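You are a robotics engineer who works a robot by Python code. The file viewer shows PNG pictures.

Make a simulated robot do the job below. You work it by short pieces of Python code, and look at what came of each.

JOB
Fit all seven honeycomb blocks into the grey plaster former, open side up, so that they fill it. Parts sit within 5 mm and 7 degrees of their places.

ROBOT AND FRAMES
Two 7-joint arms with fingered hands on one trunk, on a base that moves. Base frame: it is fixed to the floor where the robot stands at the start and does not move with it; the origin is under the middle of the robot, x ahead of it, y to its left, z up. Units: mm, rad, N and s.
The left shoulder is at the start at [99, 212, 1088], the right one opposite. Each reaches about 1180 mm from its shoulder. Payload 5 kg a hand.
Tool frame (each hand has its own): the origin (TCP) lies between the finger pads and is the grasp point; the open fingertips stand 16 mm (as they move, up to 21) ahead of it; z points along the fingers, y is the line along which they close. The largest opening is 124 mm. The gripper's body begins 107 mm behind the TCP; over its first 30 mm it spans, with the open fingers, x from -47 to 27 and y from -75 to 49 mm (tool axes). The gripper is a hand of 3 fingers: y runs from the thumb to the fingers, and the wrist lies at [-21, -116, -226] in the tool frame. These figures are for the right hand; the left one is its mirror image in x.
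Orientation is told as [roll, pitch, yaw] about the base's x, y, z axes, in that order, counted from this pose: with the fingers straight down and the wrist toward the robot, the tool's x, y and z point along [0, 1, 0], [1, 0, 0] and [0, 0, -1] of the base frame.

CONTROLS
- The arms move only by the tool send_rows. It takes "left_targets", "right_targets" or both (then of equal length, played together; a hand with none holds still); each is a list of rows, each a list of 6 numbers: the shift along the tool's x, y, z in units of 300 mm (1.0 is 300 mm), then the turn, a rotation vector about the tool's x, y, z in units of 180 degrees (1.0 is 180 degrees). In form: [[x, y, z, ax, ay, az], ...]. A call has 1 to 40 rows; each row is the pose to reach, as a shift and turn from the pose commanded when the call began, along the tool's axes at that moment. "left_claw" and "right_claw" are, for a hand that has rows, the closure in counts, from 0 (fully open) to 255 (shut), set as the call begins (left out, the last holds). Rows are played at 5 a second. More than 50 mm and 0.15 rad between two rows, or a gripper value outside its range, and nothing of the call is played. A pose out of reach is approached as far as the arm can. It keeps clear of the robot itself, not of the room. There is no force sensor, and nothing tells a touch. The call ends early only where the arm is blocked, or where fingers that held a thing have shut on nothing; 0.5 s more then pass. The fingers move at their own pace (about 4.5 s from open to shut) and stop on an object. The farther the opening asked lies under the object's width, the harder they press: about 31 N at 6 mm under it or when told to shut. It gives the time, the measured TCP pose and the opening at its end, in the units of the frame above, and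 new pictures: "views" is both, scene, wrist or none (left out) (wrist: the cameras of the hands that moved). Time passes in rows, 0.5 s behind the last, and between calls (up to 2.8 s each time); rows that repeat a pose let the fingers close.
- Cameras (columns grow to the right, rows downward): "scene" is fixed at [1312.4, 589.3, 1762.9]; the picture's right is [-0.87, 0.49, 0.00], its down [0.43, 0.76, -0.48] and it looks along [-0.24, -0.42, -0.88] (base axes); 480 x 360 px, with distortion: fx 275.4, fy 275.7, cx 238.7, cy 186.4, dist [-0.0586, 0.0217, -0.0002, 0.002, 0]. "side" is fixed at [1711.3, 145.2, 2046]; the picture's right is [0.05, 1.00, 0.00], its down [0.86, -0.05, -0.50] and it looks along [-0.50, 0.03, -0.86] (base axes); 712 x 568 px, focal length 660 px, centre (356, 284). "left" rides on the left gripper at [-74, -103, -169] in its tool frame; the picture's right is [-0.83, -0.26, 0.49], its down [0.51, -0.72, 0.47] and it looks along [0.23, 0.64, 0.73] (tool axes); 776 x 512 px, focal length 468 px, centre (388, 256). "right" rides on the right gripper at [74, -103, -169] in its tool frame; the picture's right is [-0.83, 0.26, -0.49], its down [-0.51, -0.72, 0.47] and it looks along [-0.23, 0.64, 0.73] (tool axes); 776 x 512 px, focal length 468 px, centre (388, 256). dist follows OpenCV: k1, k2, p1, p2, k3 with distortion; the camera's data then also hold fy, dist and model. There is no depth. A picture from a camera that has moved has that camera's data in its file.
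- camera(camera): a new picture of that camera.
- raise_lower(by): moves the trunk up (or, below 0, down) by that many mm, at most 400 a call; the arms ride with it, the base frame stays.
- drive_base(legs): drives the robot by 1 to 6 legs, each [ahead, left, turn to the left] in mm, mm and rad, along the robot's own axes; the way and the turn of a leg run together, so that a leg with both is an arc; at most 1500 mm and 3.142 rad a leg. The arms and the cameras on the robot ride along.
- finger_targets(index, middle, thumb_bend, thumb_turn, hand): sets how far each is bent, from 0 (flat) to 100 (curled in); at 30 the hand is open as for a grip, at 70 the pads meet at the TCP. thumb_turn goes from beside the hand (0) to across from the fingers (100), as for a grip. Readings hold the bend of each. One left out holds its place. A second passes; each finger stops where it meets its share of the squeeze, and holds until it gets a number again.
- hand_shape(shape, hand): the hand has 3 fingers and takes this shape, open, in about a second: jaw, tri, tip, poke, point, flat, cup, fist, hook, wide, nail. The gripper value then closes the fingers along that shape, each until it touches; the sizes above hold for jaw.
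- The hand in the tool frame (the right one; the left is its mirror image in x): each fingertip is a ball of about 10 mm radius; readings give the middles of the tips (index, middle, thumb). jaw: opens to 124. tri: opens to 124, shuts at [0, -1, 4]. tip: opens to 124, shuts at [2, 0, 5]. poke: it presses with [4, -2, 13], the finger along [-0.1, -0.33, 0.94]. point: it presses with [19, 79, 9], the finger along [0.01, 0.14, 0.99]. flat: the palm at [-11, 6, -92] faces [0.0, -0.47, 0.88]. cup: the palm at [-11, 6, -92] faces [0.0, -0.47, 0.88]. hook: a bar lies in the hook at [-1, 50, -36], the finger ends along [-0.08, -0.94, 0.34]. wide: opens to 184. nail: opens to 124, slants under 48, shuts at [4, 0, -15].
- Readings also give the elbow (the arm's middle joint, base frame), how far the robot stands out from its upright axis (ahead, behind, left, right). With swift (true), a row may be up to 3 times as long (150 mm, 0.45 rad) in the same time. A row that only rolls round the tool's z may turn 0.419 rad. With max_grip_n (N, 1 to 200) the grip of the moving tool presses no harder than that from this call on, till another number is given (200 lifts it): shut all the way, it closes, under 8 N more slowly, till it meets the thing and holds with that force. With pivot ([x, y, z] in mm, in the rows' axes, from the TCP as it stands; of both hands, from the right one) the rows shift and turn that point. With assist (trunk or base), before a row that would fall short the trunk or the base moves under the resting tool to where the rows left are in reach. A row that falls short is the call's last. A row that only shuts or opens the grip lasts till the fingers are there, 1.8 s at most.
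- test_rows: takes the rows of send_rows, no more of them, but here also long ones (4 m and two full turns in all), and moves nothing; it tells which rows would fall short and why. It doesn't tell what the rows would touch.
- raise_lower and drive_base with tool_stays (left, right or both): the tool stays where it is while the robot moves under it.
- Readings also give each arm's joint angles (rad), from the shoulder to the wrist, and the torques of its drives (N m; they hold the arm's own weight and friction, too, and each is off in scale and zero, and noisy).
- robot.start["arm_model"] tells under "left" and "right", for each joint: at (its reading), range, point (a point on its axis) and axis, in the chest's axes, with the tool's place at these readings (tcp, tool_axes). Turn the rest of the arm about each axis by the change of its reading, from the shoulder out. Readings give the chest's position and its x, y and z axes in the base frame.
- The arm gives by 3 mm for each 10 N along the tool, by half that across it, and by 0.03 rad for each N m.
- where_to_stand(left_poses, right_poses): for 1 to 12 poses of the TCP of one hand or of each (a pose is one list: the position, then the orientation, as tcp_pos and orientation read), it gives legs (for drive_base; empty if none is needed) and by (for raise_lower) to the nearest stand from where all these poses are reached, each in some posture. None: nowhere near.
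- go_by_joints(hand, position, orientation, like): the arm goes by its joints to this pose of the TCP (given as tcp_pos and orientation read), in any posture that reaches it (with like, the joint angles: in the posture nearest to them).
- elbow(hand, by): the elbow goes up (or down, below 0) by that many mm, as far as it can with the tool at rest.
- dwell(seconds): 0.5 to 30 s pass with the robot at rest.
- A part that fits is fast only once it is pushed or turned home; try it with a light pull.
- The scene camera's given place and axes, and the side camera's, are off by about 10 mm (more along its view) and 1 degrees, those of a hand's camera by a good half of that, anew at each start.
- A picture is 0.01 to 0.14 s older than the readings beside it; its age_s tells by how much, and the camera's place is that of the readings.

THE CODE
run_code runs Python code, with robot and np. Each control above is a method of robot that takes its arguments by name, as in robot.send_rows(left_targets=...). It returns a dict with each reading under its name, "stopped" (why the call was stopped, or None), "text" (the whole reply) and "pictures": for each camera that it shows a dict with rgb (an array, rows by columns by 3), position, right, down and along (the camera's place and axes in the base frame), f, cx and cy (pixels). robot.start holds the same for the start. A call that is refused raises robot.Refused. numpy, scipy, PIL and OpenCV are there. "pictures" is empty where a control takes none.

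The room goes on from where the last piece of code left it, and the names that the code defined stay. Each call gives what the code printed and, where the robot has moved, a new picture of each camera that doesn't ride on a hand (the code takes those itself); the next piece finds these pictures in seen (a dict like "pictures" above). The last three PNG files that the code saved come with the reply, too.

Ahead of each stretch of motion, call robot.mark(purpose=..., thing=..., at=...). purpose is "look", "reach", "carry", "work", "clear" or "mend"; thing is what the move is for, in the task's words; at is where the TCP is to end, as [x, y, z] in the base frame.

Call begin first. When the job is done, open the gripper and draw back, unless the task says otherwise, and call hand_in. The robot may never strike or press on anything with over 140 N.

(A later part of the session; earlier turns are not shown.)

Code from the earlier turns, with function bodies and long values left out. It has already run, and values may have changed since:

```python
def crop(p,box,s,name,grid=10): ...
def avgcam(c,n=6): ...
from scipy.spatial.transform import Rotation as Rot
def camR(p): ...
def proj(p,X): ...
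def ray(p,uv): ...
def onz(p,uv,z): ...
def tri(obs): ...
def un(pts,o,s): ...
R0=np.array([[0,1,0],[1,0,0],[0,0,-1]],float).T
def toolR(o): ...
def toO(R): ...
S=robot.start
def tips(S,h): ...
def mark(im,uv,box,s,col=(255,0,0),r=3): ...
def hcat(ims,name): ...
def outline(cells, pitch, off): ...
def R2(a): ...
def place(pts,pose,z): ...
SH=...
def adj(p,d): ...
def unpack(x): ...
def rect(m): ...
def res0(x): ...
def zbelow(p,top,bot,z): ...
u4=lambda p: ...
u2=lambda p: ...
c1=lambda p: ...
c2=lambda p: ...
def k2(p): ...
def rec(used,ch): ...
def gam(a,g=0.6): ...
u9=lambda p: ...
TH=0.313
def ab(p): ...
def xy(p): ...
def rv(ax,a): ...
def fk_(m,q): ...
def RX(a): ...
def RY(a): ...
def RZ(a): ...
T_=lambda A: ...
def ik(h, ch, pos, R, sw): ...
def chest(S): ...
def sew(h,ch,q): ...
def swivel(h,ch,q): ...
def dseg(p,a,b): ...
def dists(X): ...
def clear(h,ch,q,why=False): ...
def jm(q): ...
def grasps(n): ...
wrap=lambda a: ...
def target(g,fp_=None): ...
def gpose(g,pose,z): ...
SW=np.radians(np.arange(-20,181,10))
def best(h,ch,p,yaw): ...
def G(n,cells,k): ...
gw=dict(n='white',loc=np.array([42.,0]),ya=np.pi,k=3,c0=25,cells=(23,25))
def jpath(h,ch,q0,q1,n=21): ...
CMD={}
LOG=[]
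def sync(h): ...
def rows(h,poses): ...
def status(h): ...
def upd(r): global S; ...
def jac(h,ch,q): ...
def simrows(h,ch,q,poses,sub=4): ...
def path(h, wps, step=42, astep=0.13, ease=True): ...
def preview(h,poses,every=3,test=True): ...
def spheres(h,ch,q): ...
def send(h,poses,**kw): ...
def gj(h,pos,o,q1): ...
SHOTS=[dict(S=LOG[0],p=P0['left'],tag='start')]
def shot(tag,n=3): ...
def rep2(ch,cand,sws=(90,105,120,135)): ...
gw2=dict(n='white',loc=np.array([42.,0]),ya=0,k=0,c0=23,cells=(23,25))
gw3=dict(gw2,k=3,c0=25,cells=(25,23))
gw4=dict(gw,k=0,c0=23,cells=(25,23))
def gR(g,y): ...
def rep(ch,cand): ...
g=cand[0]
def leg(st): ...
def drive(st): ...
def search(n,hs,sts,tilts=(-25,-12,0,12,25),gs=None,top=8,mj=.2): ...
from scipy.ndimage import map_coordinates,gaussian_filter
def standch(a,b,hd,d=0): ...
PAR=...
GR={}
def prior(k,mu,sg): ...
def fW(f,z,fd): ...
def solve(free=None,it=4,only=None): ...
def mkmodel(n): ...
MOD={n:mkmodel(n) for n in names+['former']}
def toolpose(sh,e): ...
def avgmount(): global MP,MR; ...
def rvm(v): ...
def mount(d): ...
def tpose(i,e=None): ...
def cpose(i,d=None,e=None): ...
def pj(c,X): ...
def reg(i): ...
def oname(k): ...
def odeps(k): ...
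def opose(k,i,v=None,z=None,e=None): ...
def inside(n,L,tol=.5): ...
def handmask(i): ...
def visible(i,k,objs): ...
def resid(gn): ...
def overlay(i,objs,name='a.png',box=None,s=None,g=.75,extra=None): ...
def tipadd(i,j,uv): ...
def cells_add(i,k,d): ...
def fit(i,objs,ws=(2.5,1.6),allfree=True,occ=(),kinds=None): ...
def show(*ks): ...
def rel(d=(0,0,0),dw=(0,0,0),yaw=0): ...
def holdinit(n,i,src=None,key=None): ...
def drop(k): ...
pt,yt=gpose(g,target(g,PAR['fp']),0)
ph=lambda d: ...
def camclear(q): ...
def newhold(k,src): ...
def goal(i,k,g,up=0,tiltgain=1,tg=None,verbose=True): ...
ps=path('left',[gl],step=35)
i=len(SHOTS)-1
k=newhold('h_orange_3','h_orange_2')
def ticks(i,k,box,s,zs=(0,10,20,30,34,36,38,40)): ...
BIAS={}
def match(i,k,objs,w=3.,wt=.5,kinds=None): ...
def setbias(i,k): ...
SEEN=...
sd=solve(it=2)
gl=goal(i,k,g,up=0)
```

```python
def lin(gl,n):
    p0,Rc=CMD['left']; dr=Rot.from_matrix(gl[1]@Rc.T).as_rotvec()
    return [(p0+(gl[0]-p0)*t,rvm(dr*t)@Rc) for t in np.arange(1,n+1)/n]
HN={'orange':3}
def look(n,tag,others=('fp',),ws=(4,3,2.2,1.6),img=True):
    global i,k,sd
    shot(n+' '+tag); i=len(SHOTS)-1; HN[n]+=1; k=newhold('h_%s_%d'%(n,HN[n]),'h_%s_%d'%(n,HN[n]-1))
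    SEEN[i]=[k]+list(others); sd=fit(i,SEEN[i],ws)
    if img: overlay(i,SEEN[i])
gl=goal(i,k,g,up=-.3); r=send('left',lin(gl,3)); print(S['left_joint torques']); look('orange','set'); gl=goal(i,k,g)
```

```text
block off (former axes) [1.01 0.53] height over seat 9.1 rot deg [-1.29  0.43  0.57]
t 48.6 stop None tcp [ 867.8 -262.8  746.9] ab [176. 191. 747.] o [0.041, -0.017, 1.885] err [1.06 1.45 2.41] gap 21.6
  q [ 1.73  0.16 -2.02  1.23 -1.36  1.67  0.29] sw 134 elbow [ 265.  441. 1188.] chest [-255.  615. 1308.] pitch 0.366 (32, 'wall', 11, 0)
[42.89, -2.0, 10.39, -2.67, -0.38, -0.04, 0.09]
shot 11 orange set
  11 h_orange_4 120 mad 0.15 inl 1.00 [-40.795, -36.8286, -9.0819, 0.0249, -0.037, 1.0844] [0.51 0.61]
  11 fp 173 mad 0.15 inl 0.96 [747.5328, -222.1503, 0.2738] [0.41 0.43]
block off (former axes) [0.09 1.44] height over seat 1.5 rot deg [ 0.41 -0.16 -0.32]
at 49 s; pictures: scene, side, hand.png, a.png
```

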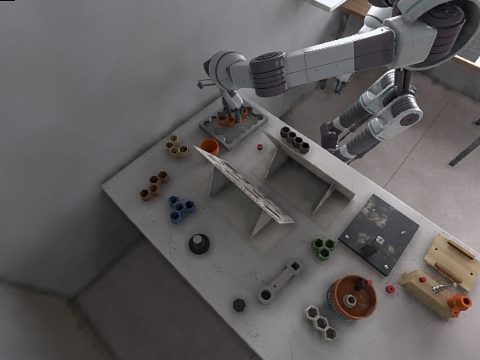

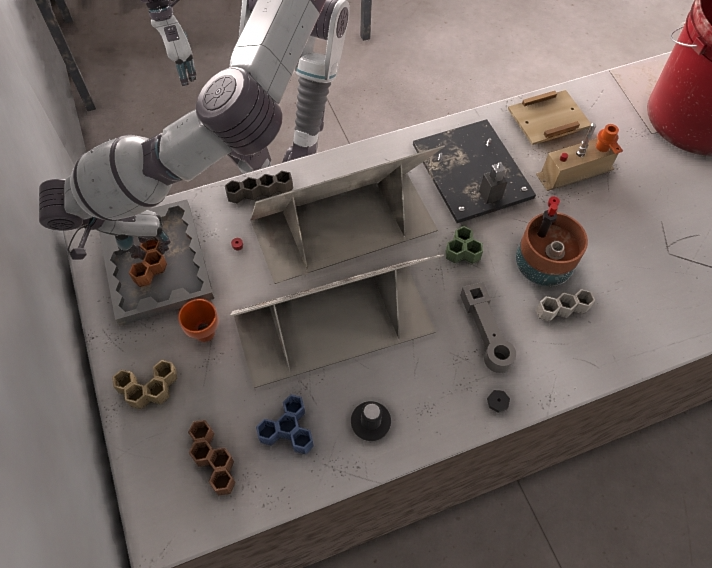

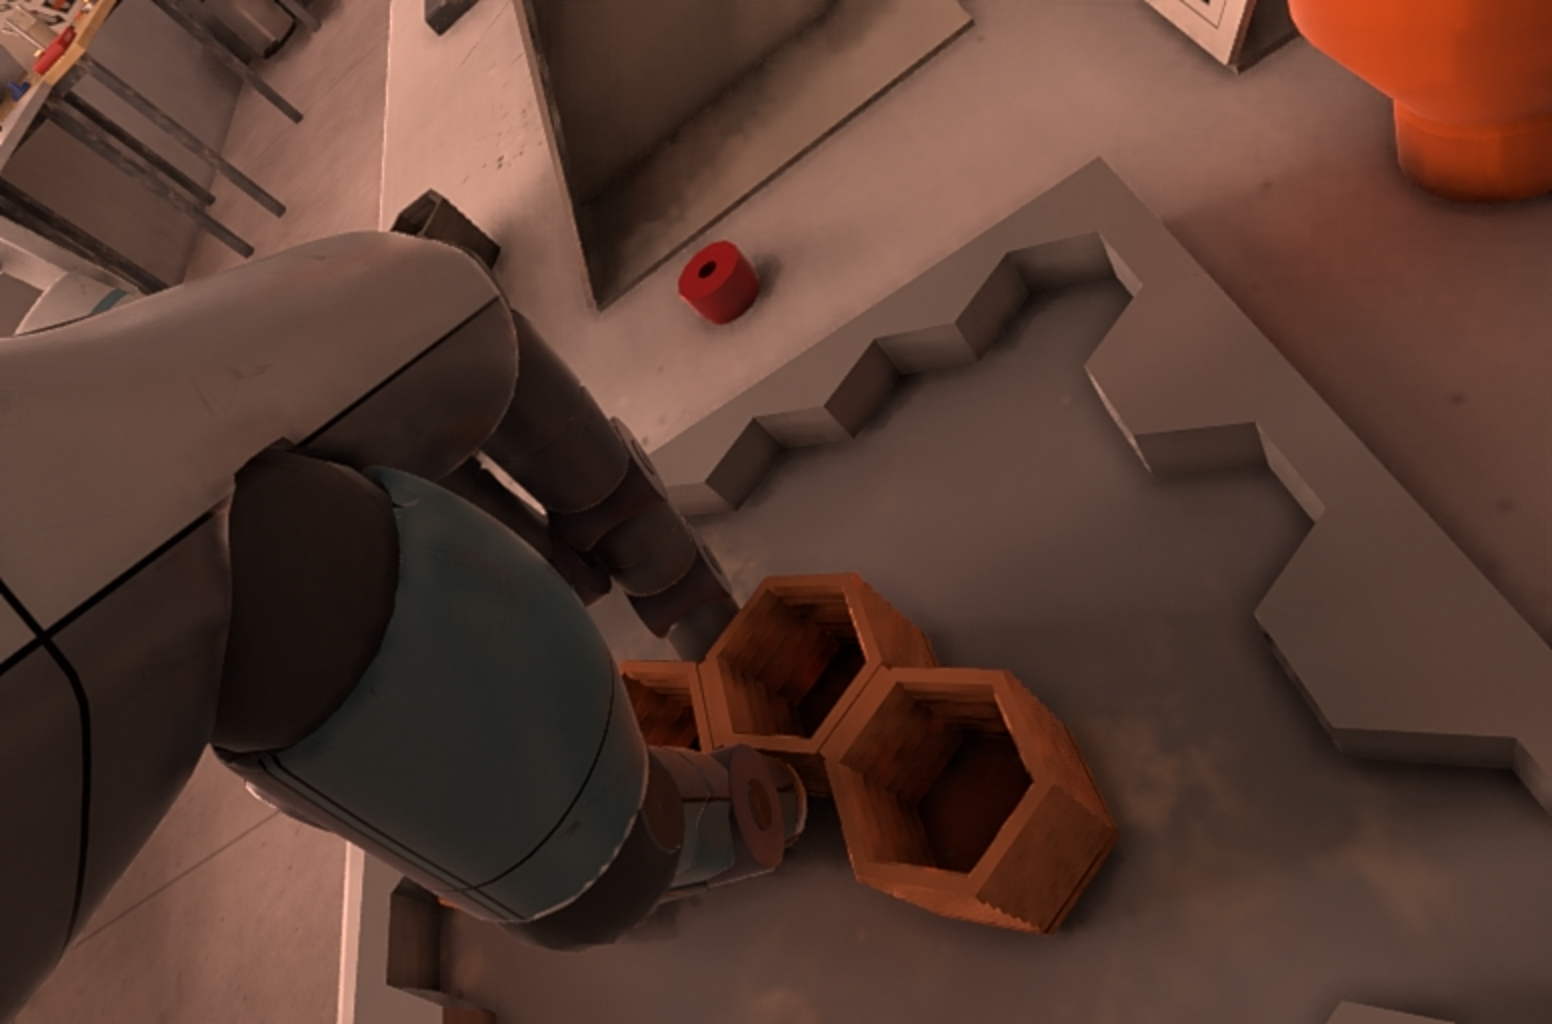

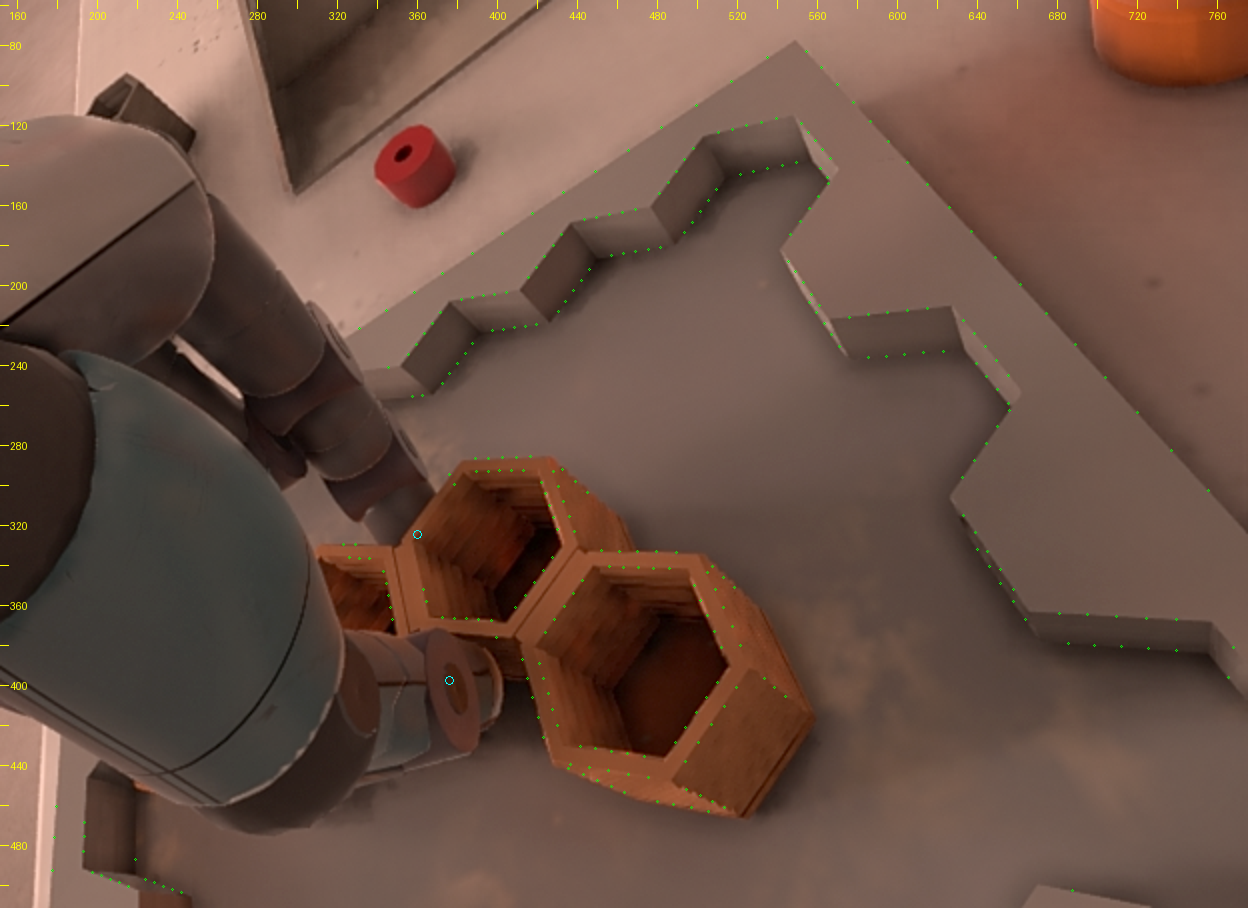

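```python
print([l['left_joint torques'] for l in LOG[-3:]])
def fv(u,v,z=0): return np.r_[R2(PAR['fp'][2])@[u,v],z]
r=send('left',lin(rel(dw=fv(0,-.7,1.2)),1)); print(S['left_joint torques']); look('orange','set2',img=False); gl=goal(i,k,g)
```

```text
[[46.29, 0.34, 12.85, -3.52, 0.1, 0.95, 0.15], [46.2, -0.91, 11.57, -2.68, -0.09, 0.9, 0.21], [42.89, -2.0, 10.39, -2.67, -0.38, -0.04, 0.09]]
t 49.1 stop None tcp [ 867.2 -264.3  747.2] ab [175. 190. 747.] o [0.042, -0.02, 1.886] err [0.27 0.62 1.51] gap 21.7
  q [ 1.74  0.16 -2.02  1.23 -1.36  1.67  0.29] sw 134 elbow [ 265.  441. 1188.] chest [-254.  615. 1308.] pitch 0.366 (31, 'wall', 11, 0)
[43.31, -1.26, 10.44, -3.35, -0.38, 0.29, 0.11]
shot 12 orange set2
  12 h_orange_5 113 mad 0.13 inl 1.00 [-41.3296, -37.0127, -8.7344, 0.0208, -0.0412, 1.0905] [0.51 0.62]
  12 fp 176 mad 0.14 inl 0.93 [747.6343, -222.2955, 0.2738] [0.4  0.42]
block off (former axes) [0.68 0.83] height over seat 1.2 rot deg [ 0.12 -0.    0.02]
at 49 s; pictures: scene, side, hand.png
```

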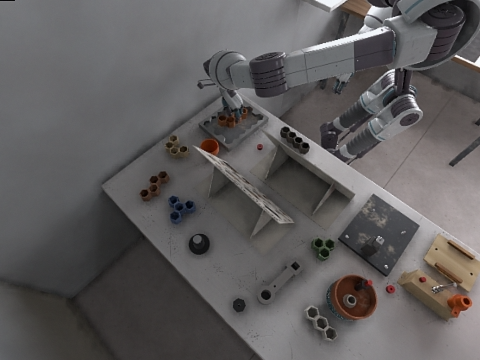

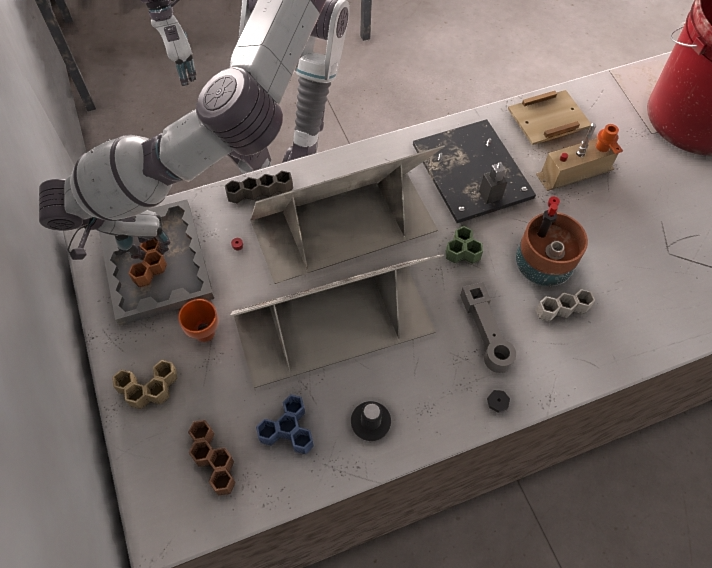

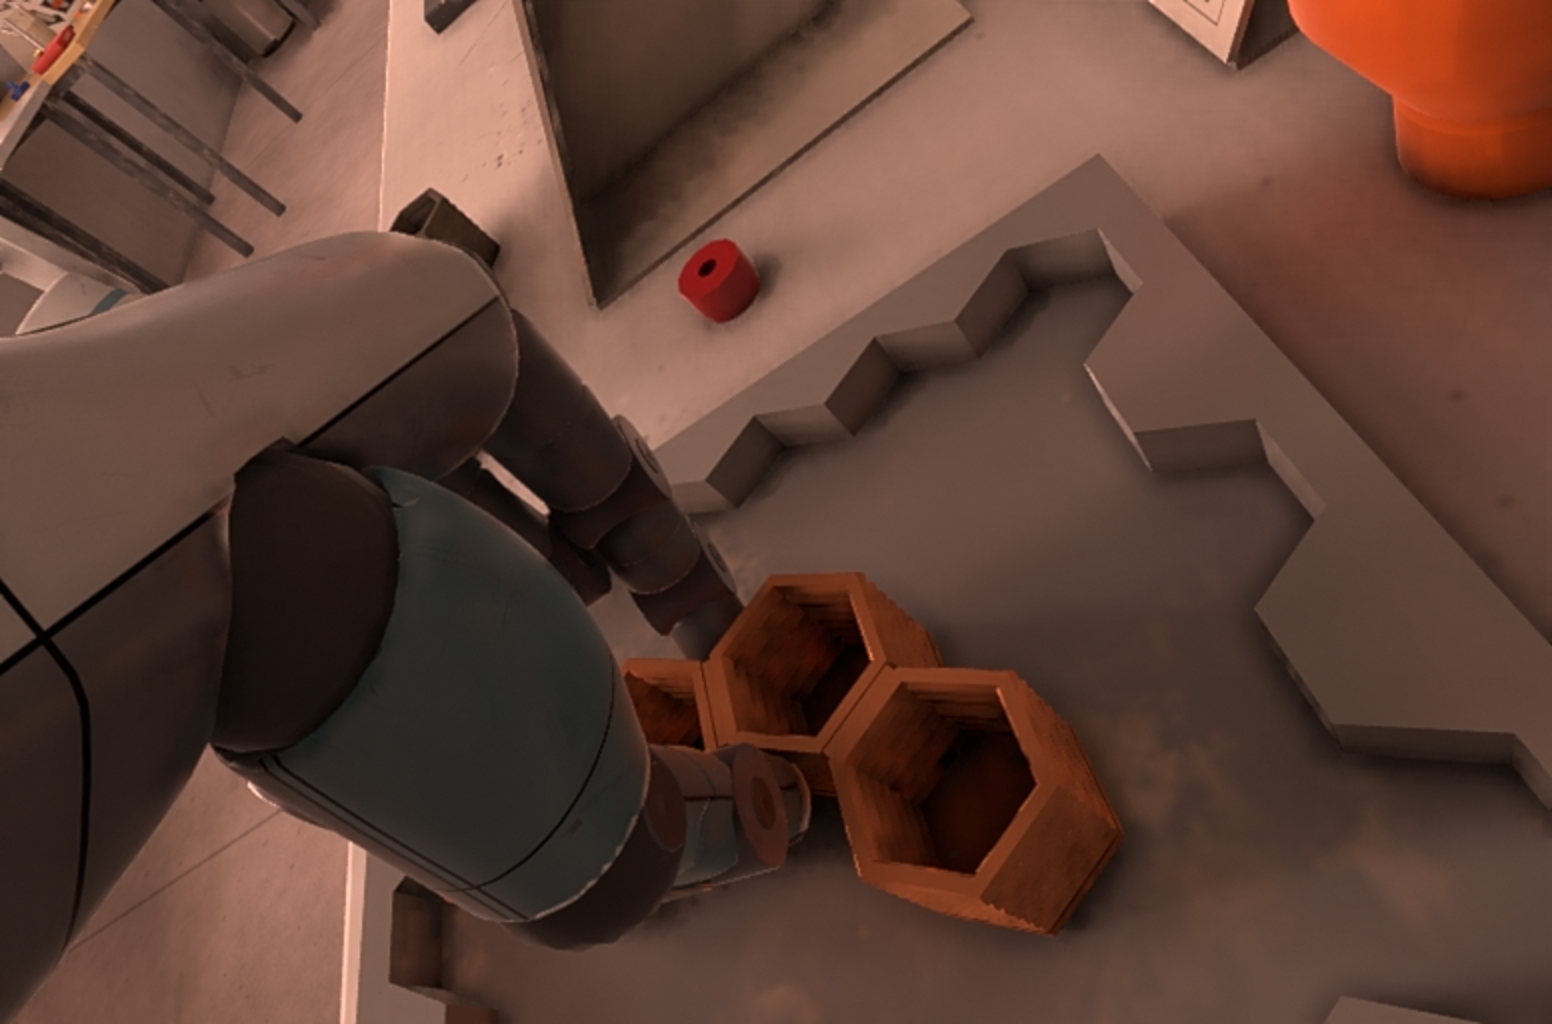

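```python
PLACED={}; PN={}
def newplaced(n,pose):
    PN[n]=PN.get(n,-1)+1; kk='p_%s_%d'%(n,PN[n]); PAR[kk]=np.array(pose,float); prior(kk,PAR[kk],[2,2,.03]); PLACED[n]=kk; return kk
GS={'orange':g}
def offs():
    for n,kk in PLACED.items():
        tg=target(GS[n],PAR['fp']); c=SH[n].mean(0)*42; print('  ',n,'off',(place(c,PAR[kk],0)-place(c,tg,0))[0,:2]@R2(PAR['fp'][2]),'deg %.2f'%np.degrees(wrap(PAR[kk][2]-tg[2])))
GR['ht']=(['fz','zb','fd','bd'],lambda a,b,c,d:np.array([(b[0]-(a[0]-c[2])-39.7)/.7]),False)
to,Ro=opose(k,i); newplaced('orange',[*to[:2],np.arctan2(Ro[1,0],Ro[0,0])])
robot.mark(purpose='clear',thing='orange honeycomb block',at=(CMD['left'][0]+[0,0,90]).tolist())
send('left',[rel()],left_claw=154); print(S['left_fingertips'])
if S['left_finger_gap']>35:
    send('left',path('left',[(CMD['left'][0]+[0,0,90],RZ(yt)@R0)])); shot('orange placed'); i=len(SHOTS)-1; SEEN[i]=['fp',PLACED['orange']]; sd=fit(i,SEEN[i],(4,3,2.2,1.6)); offs(); show('zp'); overlay(i,SEEN[i])
def rep(ch,cand):
    for g in cand:
        s=''
        for pose,z in((PAR['t_'+g['n']],736),(target(g,PAR['fp']),748)):
            p,y=gpose(g,pose,z);Q=ik('left',ch,p,gR(g,y),SW)
            if Q is None: s+=' | far';continue
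            c=clear('left',ch,Q[0]); J=jm(Q)>.17; cc=camclear(Q[0])
            s+=' | %4d '%np.degrees(wrap(y-TH))+' '.join(''.join('.' if not J[b,i] else '-' if v<0 else 'c' if cc[i]<72 else str(min(9,int(v/10))) for i,v in enumerate(c)) for b in (0,1))
        print('%-6s %-10s %d %3d'%(g['n'],g['cells'],g['k'],g.get('tilt',0)),s)
rep(chest(S),[g_ for g_ in grasps('green') if 'orange' not in g_['need']]+[gw,gw2,gw3,gw4]+[g_ for g_ in grasps('white') if 'orange' not in g_['need']])
```

```text
t 50.6 stop None tcp [ 867.3 -263.5  745.2] ab [176. 191. 745.] o [0.042, -0.021, 1.886] err [ 0.37  1.42 -0.49] gap 49.0
  q [ 1.73  0.16 -2.02  1.23 -1.36  1.67  0.29] sw 134 elbow [ 262.  441. 1192.] chest [-254.  614. 1308.] pitch 0.366 (31, 'wall', 11, 0)
[[-1.3, 34.1, 5.8], [13.4, -4.2, -58.4], [0.2, -36.1, 2.9]]
t 51.8 stop None tcp [ 865.8 -264.7  834.1] ab [174. 190. 834.] o [-0.002, 0.007, 1.849] err [-1.13  0.22 -1.59] gap 49.2
  q [ 1.86  0.21 -2.    1.4  -1.33  1.72  0.37] sw 138 elbow [ 290.  449. 1253.] chest [-254.  614. 1308.] pitch 0.367 (37, 'wall', 11, 0)
shot 13 orange placed
  13 fp 218 mad 0.14 inl 0.95 [747.5241, -222.4062, 0.274] [0.38 0.41]
  13 p_orange_0 167 mad 0.15 inl 0.99 [918.7836, -286.4931, 2.3702] [0.5  0.45]
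   orange off [0.48 0.99] deg 0.10
zp [752.69] +- [0.86]
green  (None, 19) 1   0  |  -82 cc444444............. cc444444......4....44 |   27 ...............111... ...............1111..
green  (None, 19) 3   0  |  157 .......111........... .......111........... |   27 ...............111... ...............1111..
green  (None, 19) 5   0  |   37 ---------............ ..................... |   27 ...............111... ...............1111..
green  (19, None) 1   0  |   97 .......-............. .......-01........... | -152 ....cc-------2579.... ....cc-------2579....
green  (19, None) 3   0  |  -22 00000000............- .....000............- | -152 ....cc-------2579.... ....cc-------2579....
green  (19, None) 5   0  | -142 ...c33333...........3 ...c33333...........3 | -152 ....cc-------2579.... ....cc-------2579....
green  (18, 23)   1   0  | -142 ...c33333...........3 ...c33333...........3 |  -32 ....78730----14799... ....7.........4799...
green  (18, 23)   3   0  |   97 .......-............. .......-01........... |  -32 ....78730----14799... ....7.........4799...
green  (18, 23)   5   0  |  -22 00000000............- .....000............- |  -32 ....78730----14799... ....7.........4799...
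green  (23, 18)   1   0  |   37 ---------............ ..................... |  147 ..........00111111... ..........00111111...
green  (23, 18)   3   0  |  -82 cc444444............. cc444444......4....44 |  147 ..........00111111... ..........00111111...
green  (23, 18)   5   0  |  157 .......111........... .......111........... |  147 ..........00111111... ..........00111111...
white  (23, 25)   3   0  |  -98 222222222............ 22222222222222....... |   -2 .....3331----23333... .....3.......23333...
white  (23, 25)   0   0  |   81 1111111111..........1 ....111111..........1 |   -2 .....3331----23333... .....3.......23333...
white  (25, 23)   3   0  |   81 1111111111..........1 ....111111..........1 |  177 .......c--024444..... .......c--0244444....
white  (25, 23)   0   0  |  -98 222222222............ 22222222222222....... |  177 .......c--024444..... .......c--0244444....
white  (None, 21) 0   0  | far |   87 ..................... ..............----...
white  (None, 21) 3   0  |   -8 ---------..........-- ......---..........-- |   87 ..................... ..............----...
white  (21, None) 0   0  |   -8 ---------..........-- ........-..........-- |  -92 ..31---------135..... ....--......-135.....
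white  (21, None) 3   0  |  171 ..................... .....--------........ |  -92 ..31---------135..... ....--......-135.....
at 52 s; pictures: scene, side, hand.png, a.png
```

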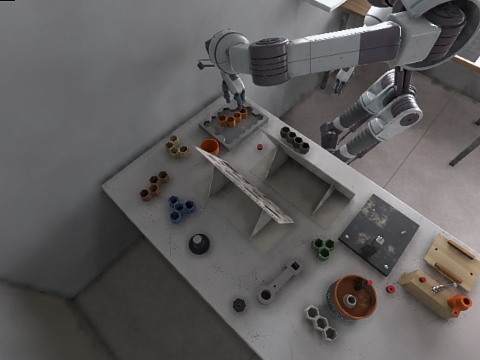

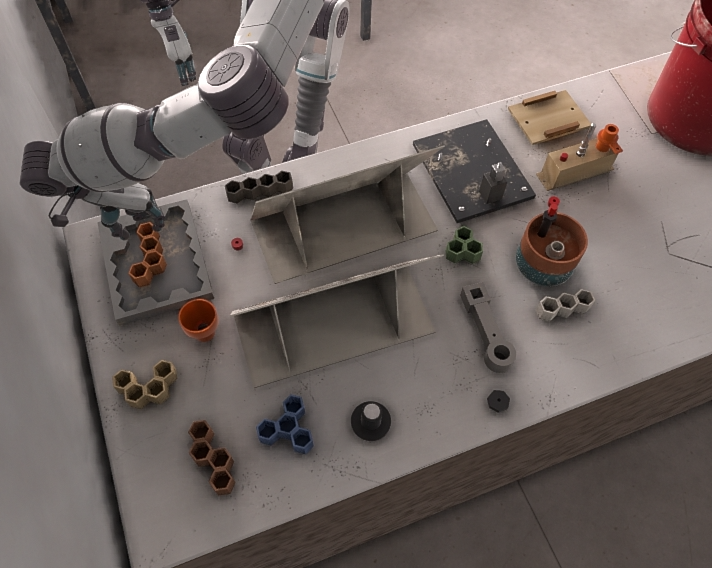

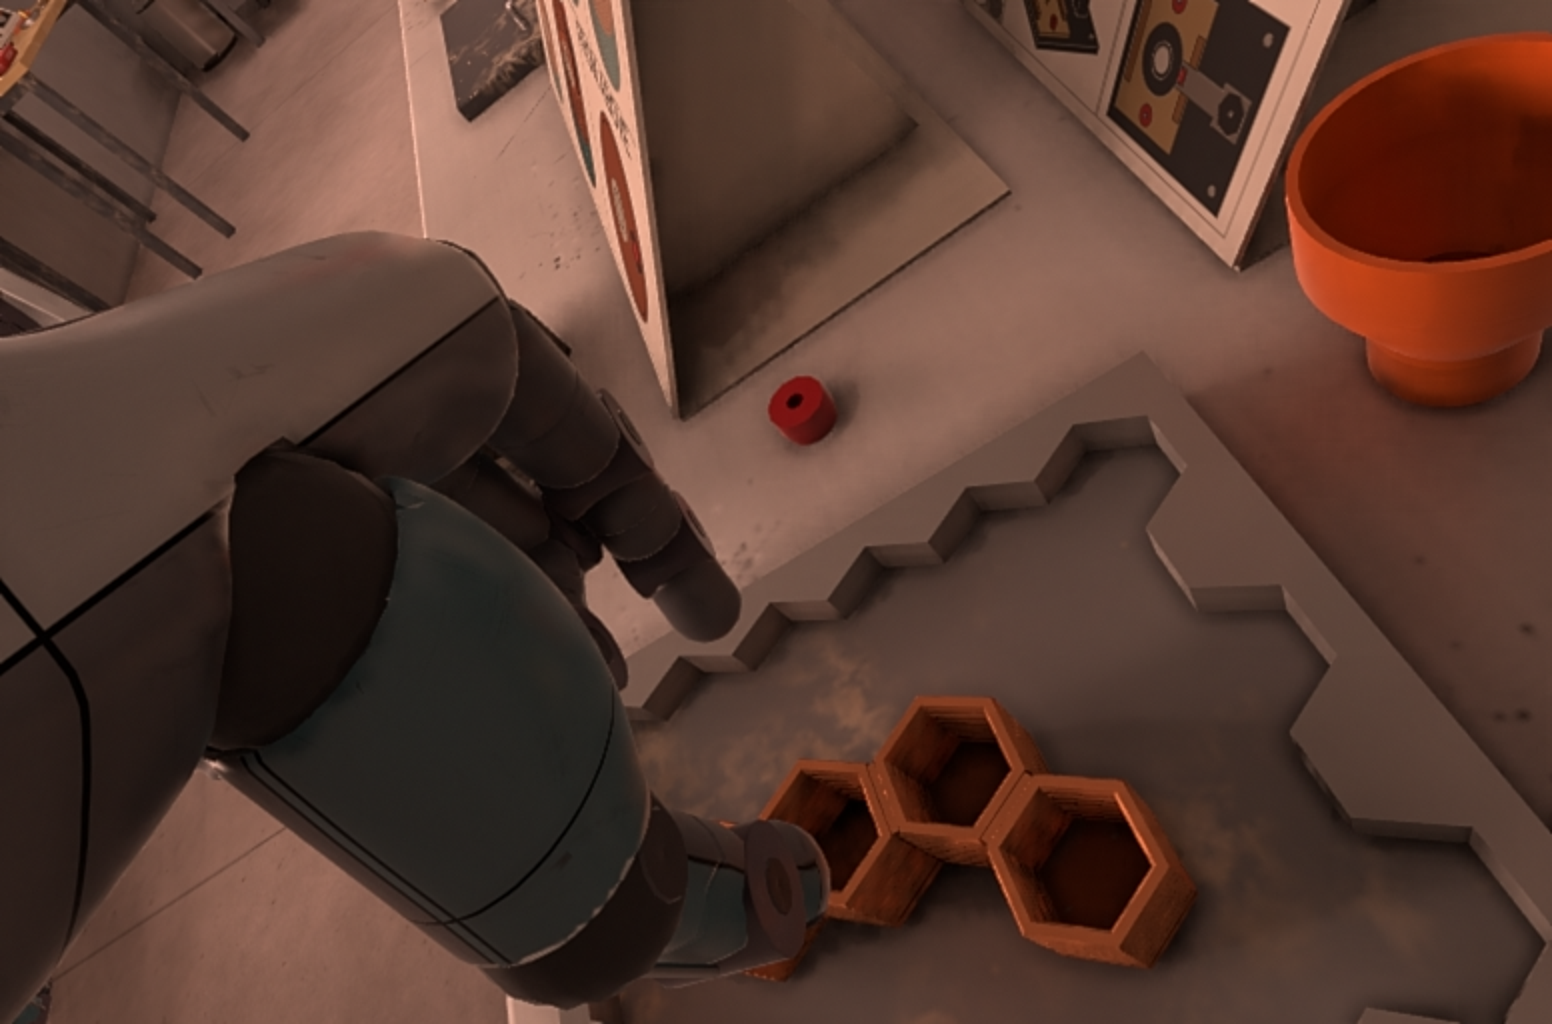

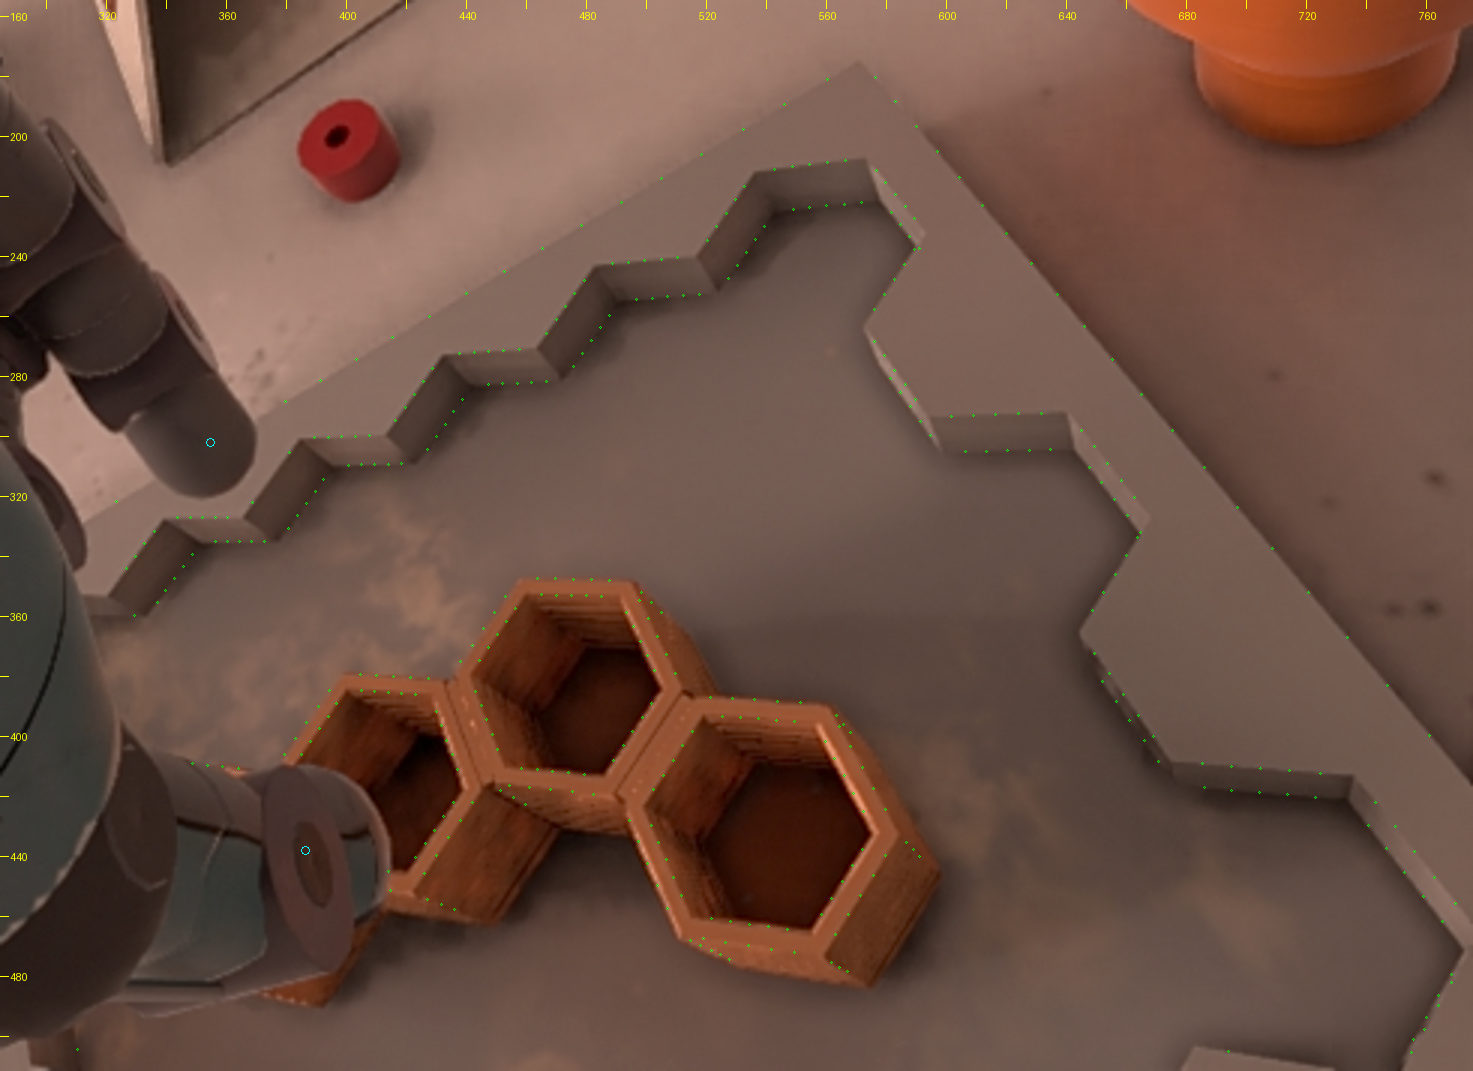

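```python
def preview(h,poses,every=3,test=True,q0=None,ch=None):
    ch=ch or chest(S);Q=simrows(h,ch,S[h+'_joint angles'] if q0 is None else q0,poses)
    for i in sorted(set(list(range(0,len(Q),every))+[len(Q)-1])):
        print(i,ab(poses[i][0]).round(),'phi %.0f'%np.degrees(wrap(toO(poses[i][1])[2]-TH)),Q[i],'sw %.0f'%np.degrees(swivel(h,ch,Q[i])),clear(h,ch,Q[i],True)[:3],'jm %.2f cam %d'%(jm(Q[i]),camclear(Q[i])[0]))
    print('worst',clear(h,ch,Q,True),'n',len(poses),'jm %.2f cam %d'%(jm(Q).min(),camclear(Q).min()))
    if test and q0 is None: print(robot.test_rows(**{h+'_targets':rows(h,poses)})['text'].split('\n')[0])
    return Q
def pathfrom(pose,wps,**kw):
    sv=CMD['left']; CMD['left']=pose
    try: return path('left',wps,**kw)
    finally: CMD['left']=sv
ch=chest(S); p0=CMD['left'][0]
for g_ in (G('green',(19,None),5),G('green',(23,18),3)):
    p,y=gpose(g_,PAR['t_green'],880)
    ps=path('left',[(xy([190,270,1000]),ph(190)),(xy([260,480,1070]),ph(250)),(xy([400,870,1050]),ph(280)),(p,RZ(y)@R0)],astep=.14,step=46); Q=preview('left',ps,3)
```

```text
0 [174. 190. 844.] phi 92 [ 1.87  0.22 -1.98  1.39 -1.29  1.73  0.42] sw 137 (33, 'wall', 11) jm 0.28 cam 108
3 [173. 198. 886.] phi 116 [ 1.89  0.3  -1.91  1.41 -1.11  1.68  0.75] sw 131 (44, 'wall', 11) jm 0.32 cam 98
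6 [175. 214. 926.] phi 140 [ 1.92  0.42 -1.86  1.49 -0.98  1.56  1.08] sw 125 (83, 'wall', 11) jm 0.45 cam 85
9 [180. 237. 962.] phi 163 [ 1.96  0.58 -1.84  1.63 -0.91  1.37  1.41] sw 118 (144, 'wall', 11) jm 0.64 cam 79
12 [189. 266. 996.] phi -173 [ 2.02  0.75 -1.85  1.79 -0.9   1.15  1.75] sw 109 (166, 'board1', 19) jm 0.72 cam 88
15 [ 205.  314. 1028.] phi -149 [ 2.12  0.95 -1.91  1.98 -0.99  0.95  2.12] sw 97 (134, 'board1', 19) jm 0.53 cam 102
18 [ 232.  397. 1059.] phi -126 [ 2.27  1.23 -1.99  2.19 -1.19  0.85  2.54] sw 74 (126, 'board1', 19) jm 0.32 cam 109
21 [ 273.  519. 1070.] phi -105 [ 2.36  1.61 -2.    2.33 -1.36  0.97  2.76] sw 42 (121, 'board1', 18) jm 0.18 cam 110
24 [ 319.  647. 1067.] phi -94 [ 2.37  1.95 -1.91  2.31 -1.35  1.14  2.65] sw 22 (117, 'board1', 18) jm 0.20 cam 104
27 [ 365.  775. 1062.] phi -86 [ 2.36  2.17 -1.82  2.19 -1.31  1.28  2.47] sw 12 (129, 'board1', 18) jm 0.33 cam 94
30 [ 400.  873. 1028.] phi -86 [ 2.37  2.25 -1.83  2.   -1.27  1.36  2.21] sw 11 (124, 'board1', 18) jm 0.32 cam 80
33 [399. 876. 962.] phi -109 [ 2.4   2.17 -2.    1.87 -1.19  1.46  1.78] sw 18 (75, 'board1', 18) jm 0.40 cam 63
36 [396. 877. 902.] phi -133 [ 2.42  2.06 -2.18  1.78 -1.18  1.55  1.38] sw 28 (56, 'board1', 18) jm 0.39 cam 68
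38 [395. 878. 880.] phi -142 [ 2.42  2.01 -2.25  1.75 -1.19  1.58  1.23] sw 33 (60, 'board1', 18) jm 0.32 cam 75
worst (33, 'wall', 11, 0) n 39 jm 0.17 cam 62
left hand would fall short: row 26, 27, 28, 29, 30, 31, 32 (row 26: joint 3, 6 at its end (1 is at the shoulder); short by 24.0 mm and 2.967 rad; another posture of the arm reaches the last pose; with assist the robot looks for a place from which the rows are in reach)
0 [174. 190. 844.] phi 92 [ 1.87  0.22 -1.98  1.39 -1.29  1.73  0.42] sw 137 (33, 'wall', 11) jm 0.28 cam 108
3 [173. 198. 886.] phi 116 [ 1.89  0.3  -1.91  1.41 -1.11  1.68  0.74] sw 131 (44, 'wall', 11) jm 0.32 cam 98
6 [175. 214. 926.] phi 139 [ 1.92  0.42 -1.86  1.49 -0.98  1.56  1.08] sw 125 (83, 'wall', 11) jm 0.45 cam 85
9 [180. 237. 962.] phi 163 [ 1.96  0.58 -1.84  1.62 -0.91  1.37  1.4 ] sw 118 (143, 'wall', 11) jm 0.63 cam 79
12 [189. 266. 996.] phi -173 [ 2.02  0.74 -1.85  1.79 -0.9   1.15  1.74] sw 110 (167, 'board1', 19) jm 0.72 cam 88
15 [ 204.  313. 1028.] phi -150 [ 2.12  0.94 -1.91  1.98 -0.99  0.95  2.12] sw 97 (134, 'board1', 19) jm 0.53 cam 101
18 [ 232.  395. 1058.] phi -126 [ 2.26  1.22 -1.99  2.19 -1.19  0.85  2.53] sw 74 (126, 'board1', 19) jm 0.33 cam 109
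21 [ 273.  517. 1070.] phi -105 [ 2.36  1.6  -2.    2.33 -1.36  0.96  2.77] sw 42 (121, 'board1', 18) jm 0.18 cam 110
24 [ 318.  644. 1067.] phi -94 [ 2.37  1.94 -1.92  2.32 -1.36  1.14  2.66] sw 22 (117, 'board1', 18) jm 0.20 cam 105
27 [ 365.  772. 1062.] phi -85 [ 2.36  2.17 -1.82  2.19 -1.32  1.27  2.49] sw 12 (129, 'board1', 18) jm 0.32 cam 95
30 [ 403.  882. 1023.] phi -80 [ 2.36  2.28 -1.82  2.01 -1.3   1.32  2.28] sw 11 (125, 'board1', 18) jm 0.29 cam 85
33 [404. 897. 898.] phi -82 [ 2.41  2.31 -2.08  1.91 -1.36  1.18  2.08] sw 18 (85, 'board1', 15) jm 0.25 cam 88
34 [403. 897. 880.] phi -82 [ 2.42  2.31 -2.12  1.89 -1.37  1.16  2.05] sw 19 (84, 'board1', 15) jm 0.25 cam 89
worst (33, 'wall', 11, 0) n 35 jm 0.17 cam 79
left hand would fall short: row 26, 27, 28, 29, 30, 31, 32, 33, 34, 35 (row 26: joint 3, 6 at its end (1 is at the shoulder); short by 22.0 mm and 2.95 rad; another posture of the arm reaches the last pose; with assist the robot looks for a place from which the rows are in reach)
at 52 s; pictures: scene, side
```

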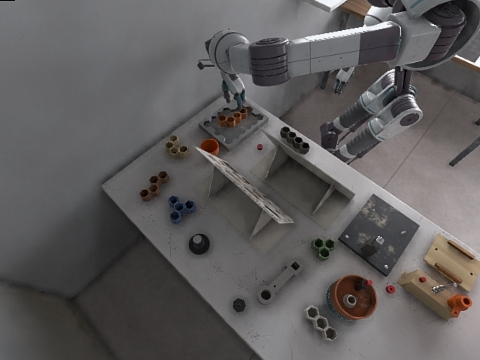

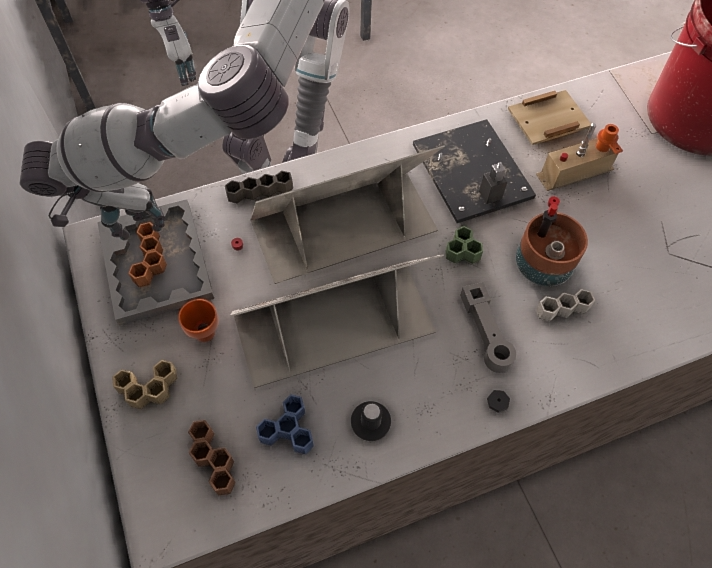

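```python
g=G('green',(19,None),5); GS['green']=g; p,y=gpose(g,PAR['t_green'],825); Rg=RZ(y)@R0
ps=path('left',[(xy([190,270,1000]),ph(190)),(xy([270,480,1070]),ph(245)),(xy([410,880,1050]),ph(263)),(p,Rg)],astep=.14,step=46); Q=preview('left',ps,6)
def go(ps,minc=25,**kw):
    Q=simrows('left',chest(S),S['left_joint angles'],ps); t=robot.test_rows(left_targets=rows('left',ps))['text']; c=clear('left',chest(S),Q,True)
    assert t.startswith('every row'),t
    assert c[0]>=minc,c
    r=send('left',ps,**kw); assert not r['stopped'],r['stopped']; return r
def aim(g,depth=6):
    n=g['n']; p,y=gpose(g,PAR['t_'+n],PAR['zb'][0]-depth); t,R=tpose(i); Rg=gR(g,y); p=p+Rg@[.6,.5,0]
    print('grasp point in tool',R.T@(p-t)); return (CMD['left'][0]+p-t,Rg@R.T@CMD['left'][1])
def lookat(ks,tag,ws=(6,4,2.5,1.8),img=True):
    global i,sd
    shot(tag); i=len(SHOTS)-1; SEEN[i]=list(ks); sd=fit(i,SEEN[i],ws)
    if img: overlay(i,SEEN[i])
robot.mark(purpose='reach',thing='green honeycomb block',at=gpose(g,PAR['t_green'],736)[0].tolist())
go(ps); lookat(['t_green'],'green hover'); gl=aim(g); ps=path('left',[gl],step=35); preview('left',ps,2);
```

```text
0 [174. 190. 844.] phi 92 [ 1.87  0.22 -1.98  1.39 -1.29  1.73  0.42] sw 137 (33, 'wall', 11) jm 0.28 cam 108
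6 [173. 214. 924.] phi 139 [ 1.91  0.42 -1.86  1.49 -0.98  1.56  1.07] sw 125 (82, 'wall', 11) jm 0.45 cam 85
12 [188. 265. 995.] phi -174 [ 2.02  0.74 -1.85  1.78 -0.9   1.16  1.73] sw 110 (168, 'board1', 19) jm 0.72 cam 87
18 [ 241.  403. 1060.] phi -127 [ 2.26  1.24 -1.98  2.17 -1.16  0.88  2.49] sw 71 (125, 'board1', 19) jm 0.34 cam 108
24 [ 332.  655. 1067.] phi -105 [ 2.35  1.91 -1.91  2.23 -1.22  1.2   2.41] sw 23 (118, 'board1', 18) jm 0.28 cam 95
30 [ 409.  880. 1022.] phi -102 [ 2.35  2.17 -1.85  1.9  -1.16  1.47  1.93] sw 14 (119, 'board1', 18) jm 0.40 cam 63
36 [395. 878. 825.] phi -142 [ 2.42  1.96 -2.38  1.69 -1.18  1.46  1.16] sw 40 (76, 'board1', 18) jm 0.18 cam 85
worst (33, 'wall', 11, 0) n 37 jm 0.18 cam 61
every row is in reach
t 59.7 stop None tcp [863.9 456.5 824. ] ab [394. 877. 824.] o [0.003, -0.005, -2.169] err [-0.68 -1.14 -1.  ] gap 49.2
  q [ 2.36  1.94 -2.36  1.69 -1.14  1.42  1.14] sw 43 elbow [ 156. 1155. 1216.] chest [-253.  612. 1308.] pitch 0.369 (75, 'board1', 18, 0)
shot 14 green hover
  14 t_green 160 mad 0.23 inl 0.97 [848.9464, 468.643, -0.6091] [0.49 0.49]
grasp point in tool [ 0.55 -0.89 89.95]
0 [395. 878. 807.] phi -143 [ 2.36  1.93 -2.41  1.67 -1.14  1.39  1.12] sw 45 (71, 'board1', 18) jm 0.16 cam 90
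2 [396. 877. 748.] phi -143 [ 2.26  1.78 -2.55  1.59 -0.99  1.19  0.97] sw 61 (42, 'stick', 16) jm 0.02 cam 103
3 [396. 877. 735.] phi -143 [ 2.2   1.73 -2.56  1.56 -0.92  1.13  0.93] sw 66 (34, 'stick', 16) jm 0.01 cam 106
worst (34, 'stick', 16, 3) n 4 jm 0.01 cam 90
every row is in reach
at 60 s; pictures: scene, side, hand.png, a.png
```

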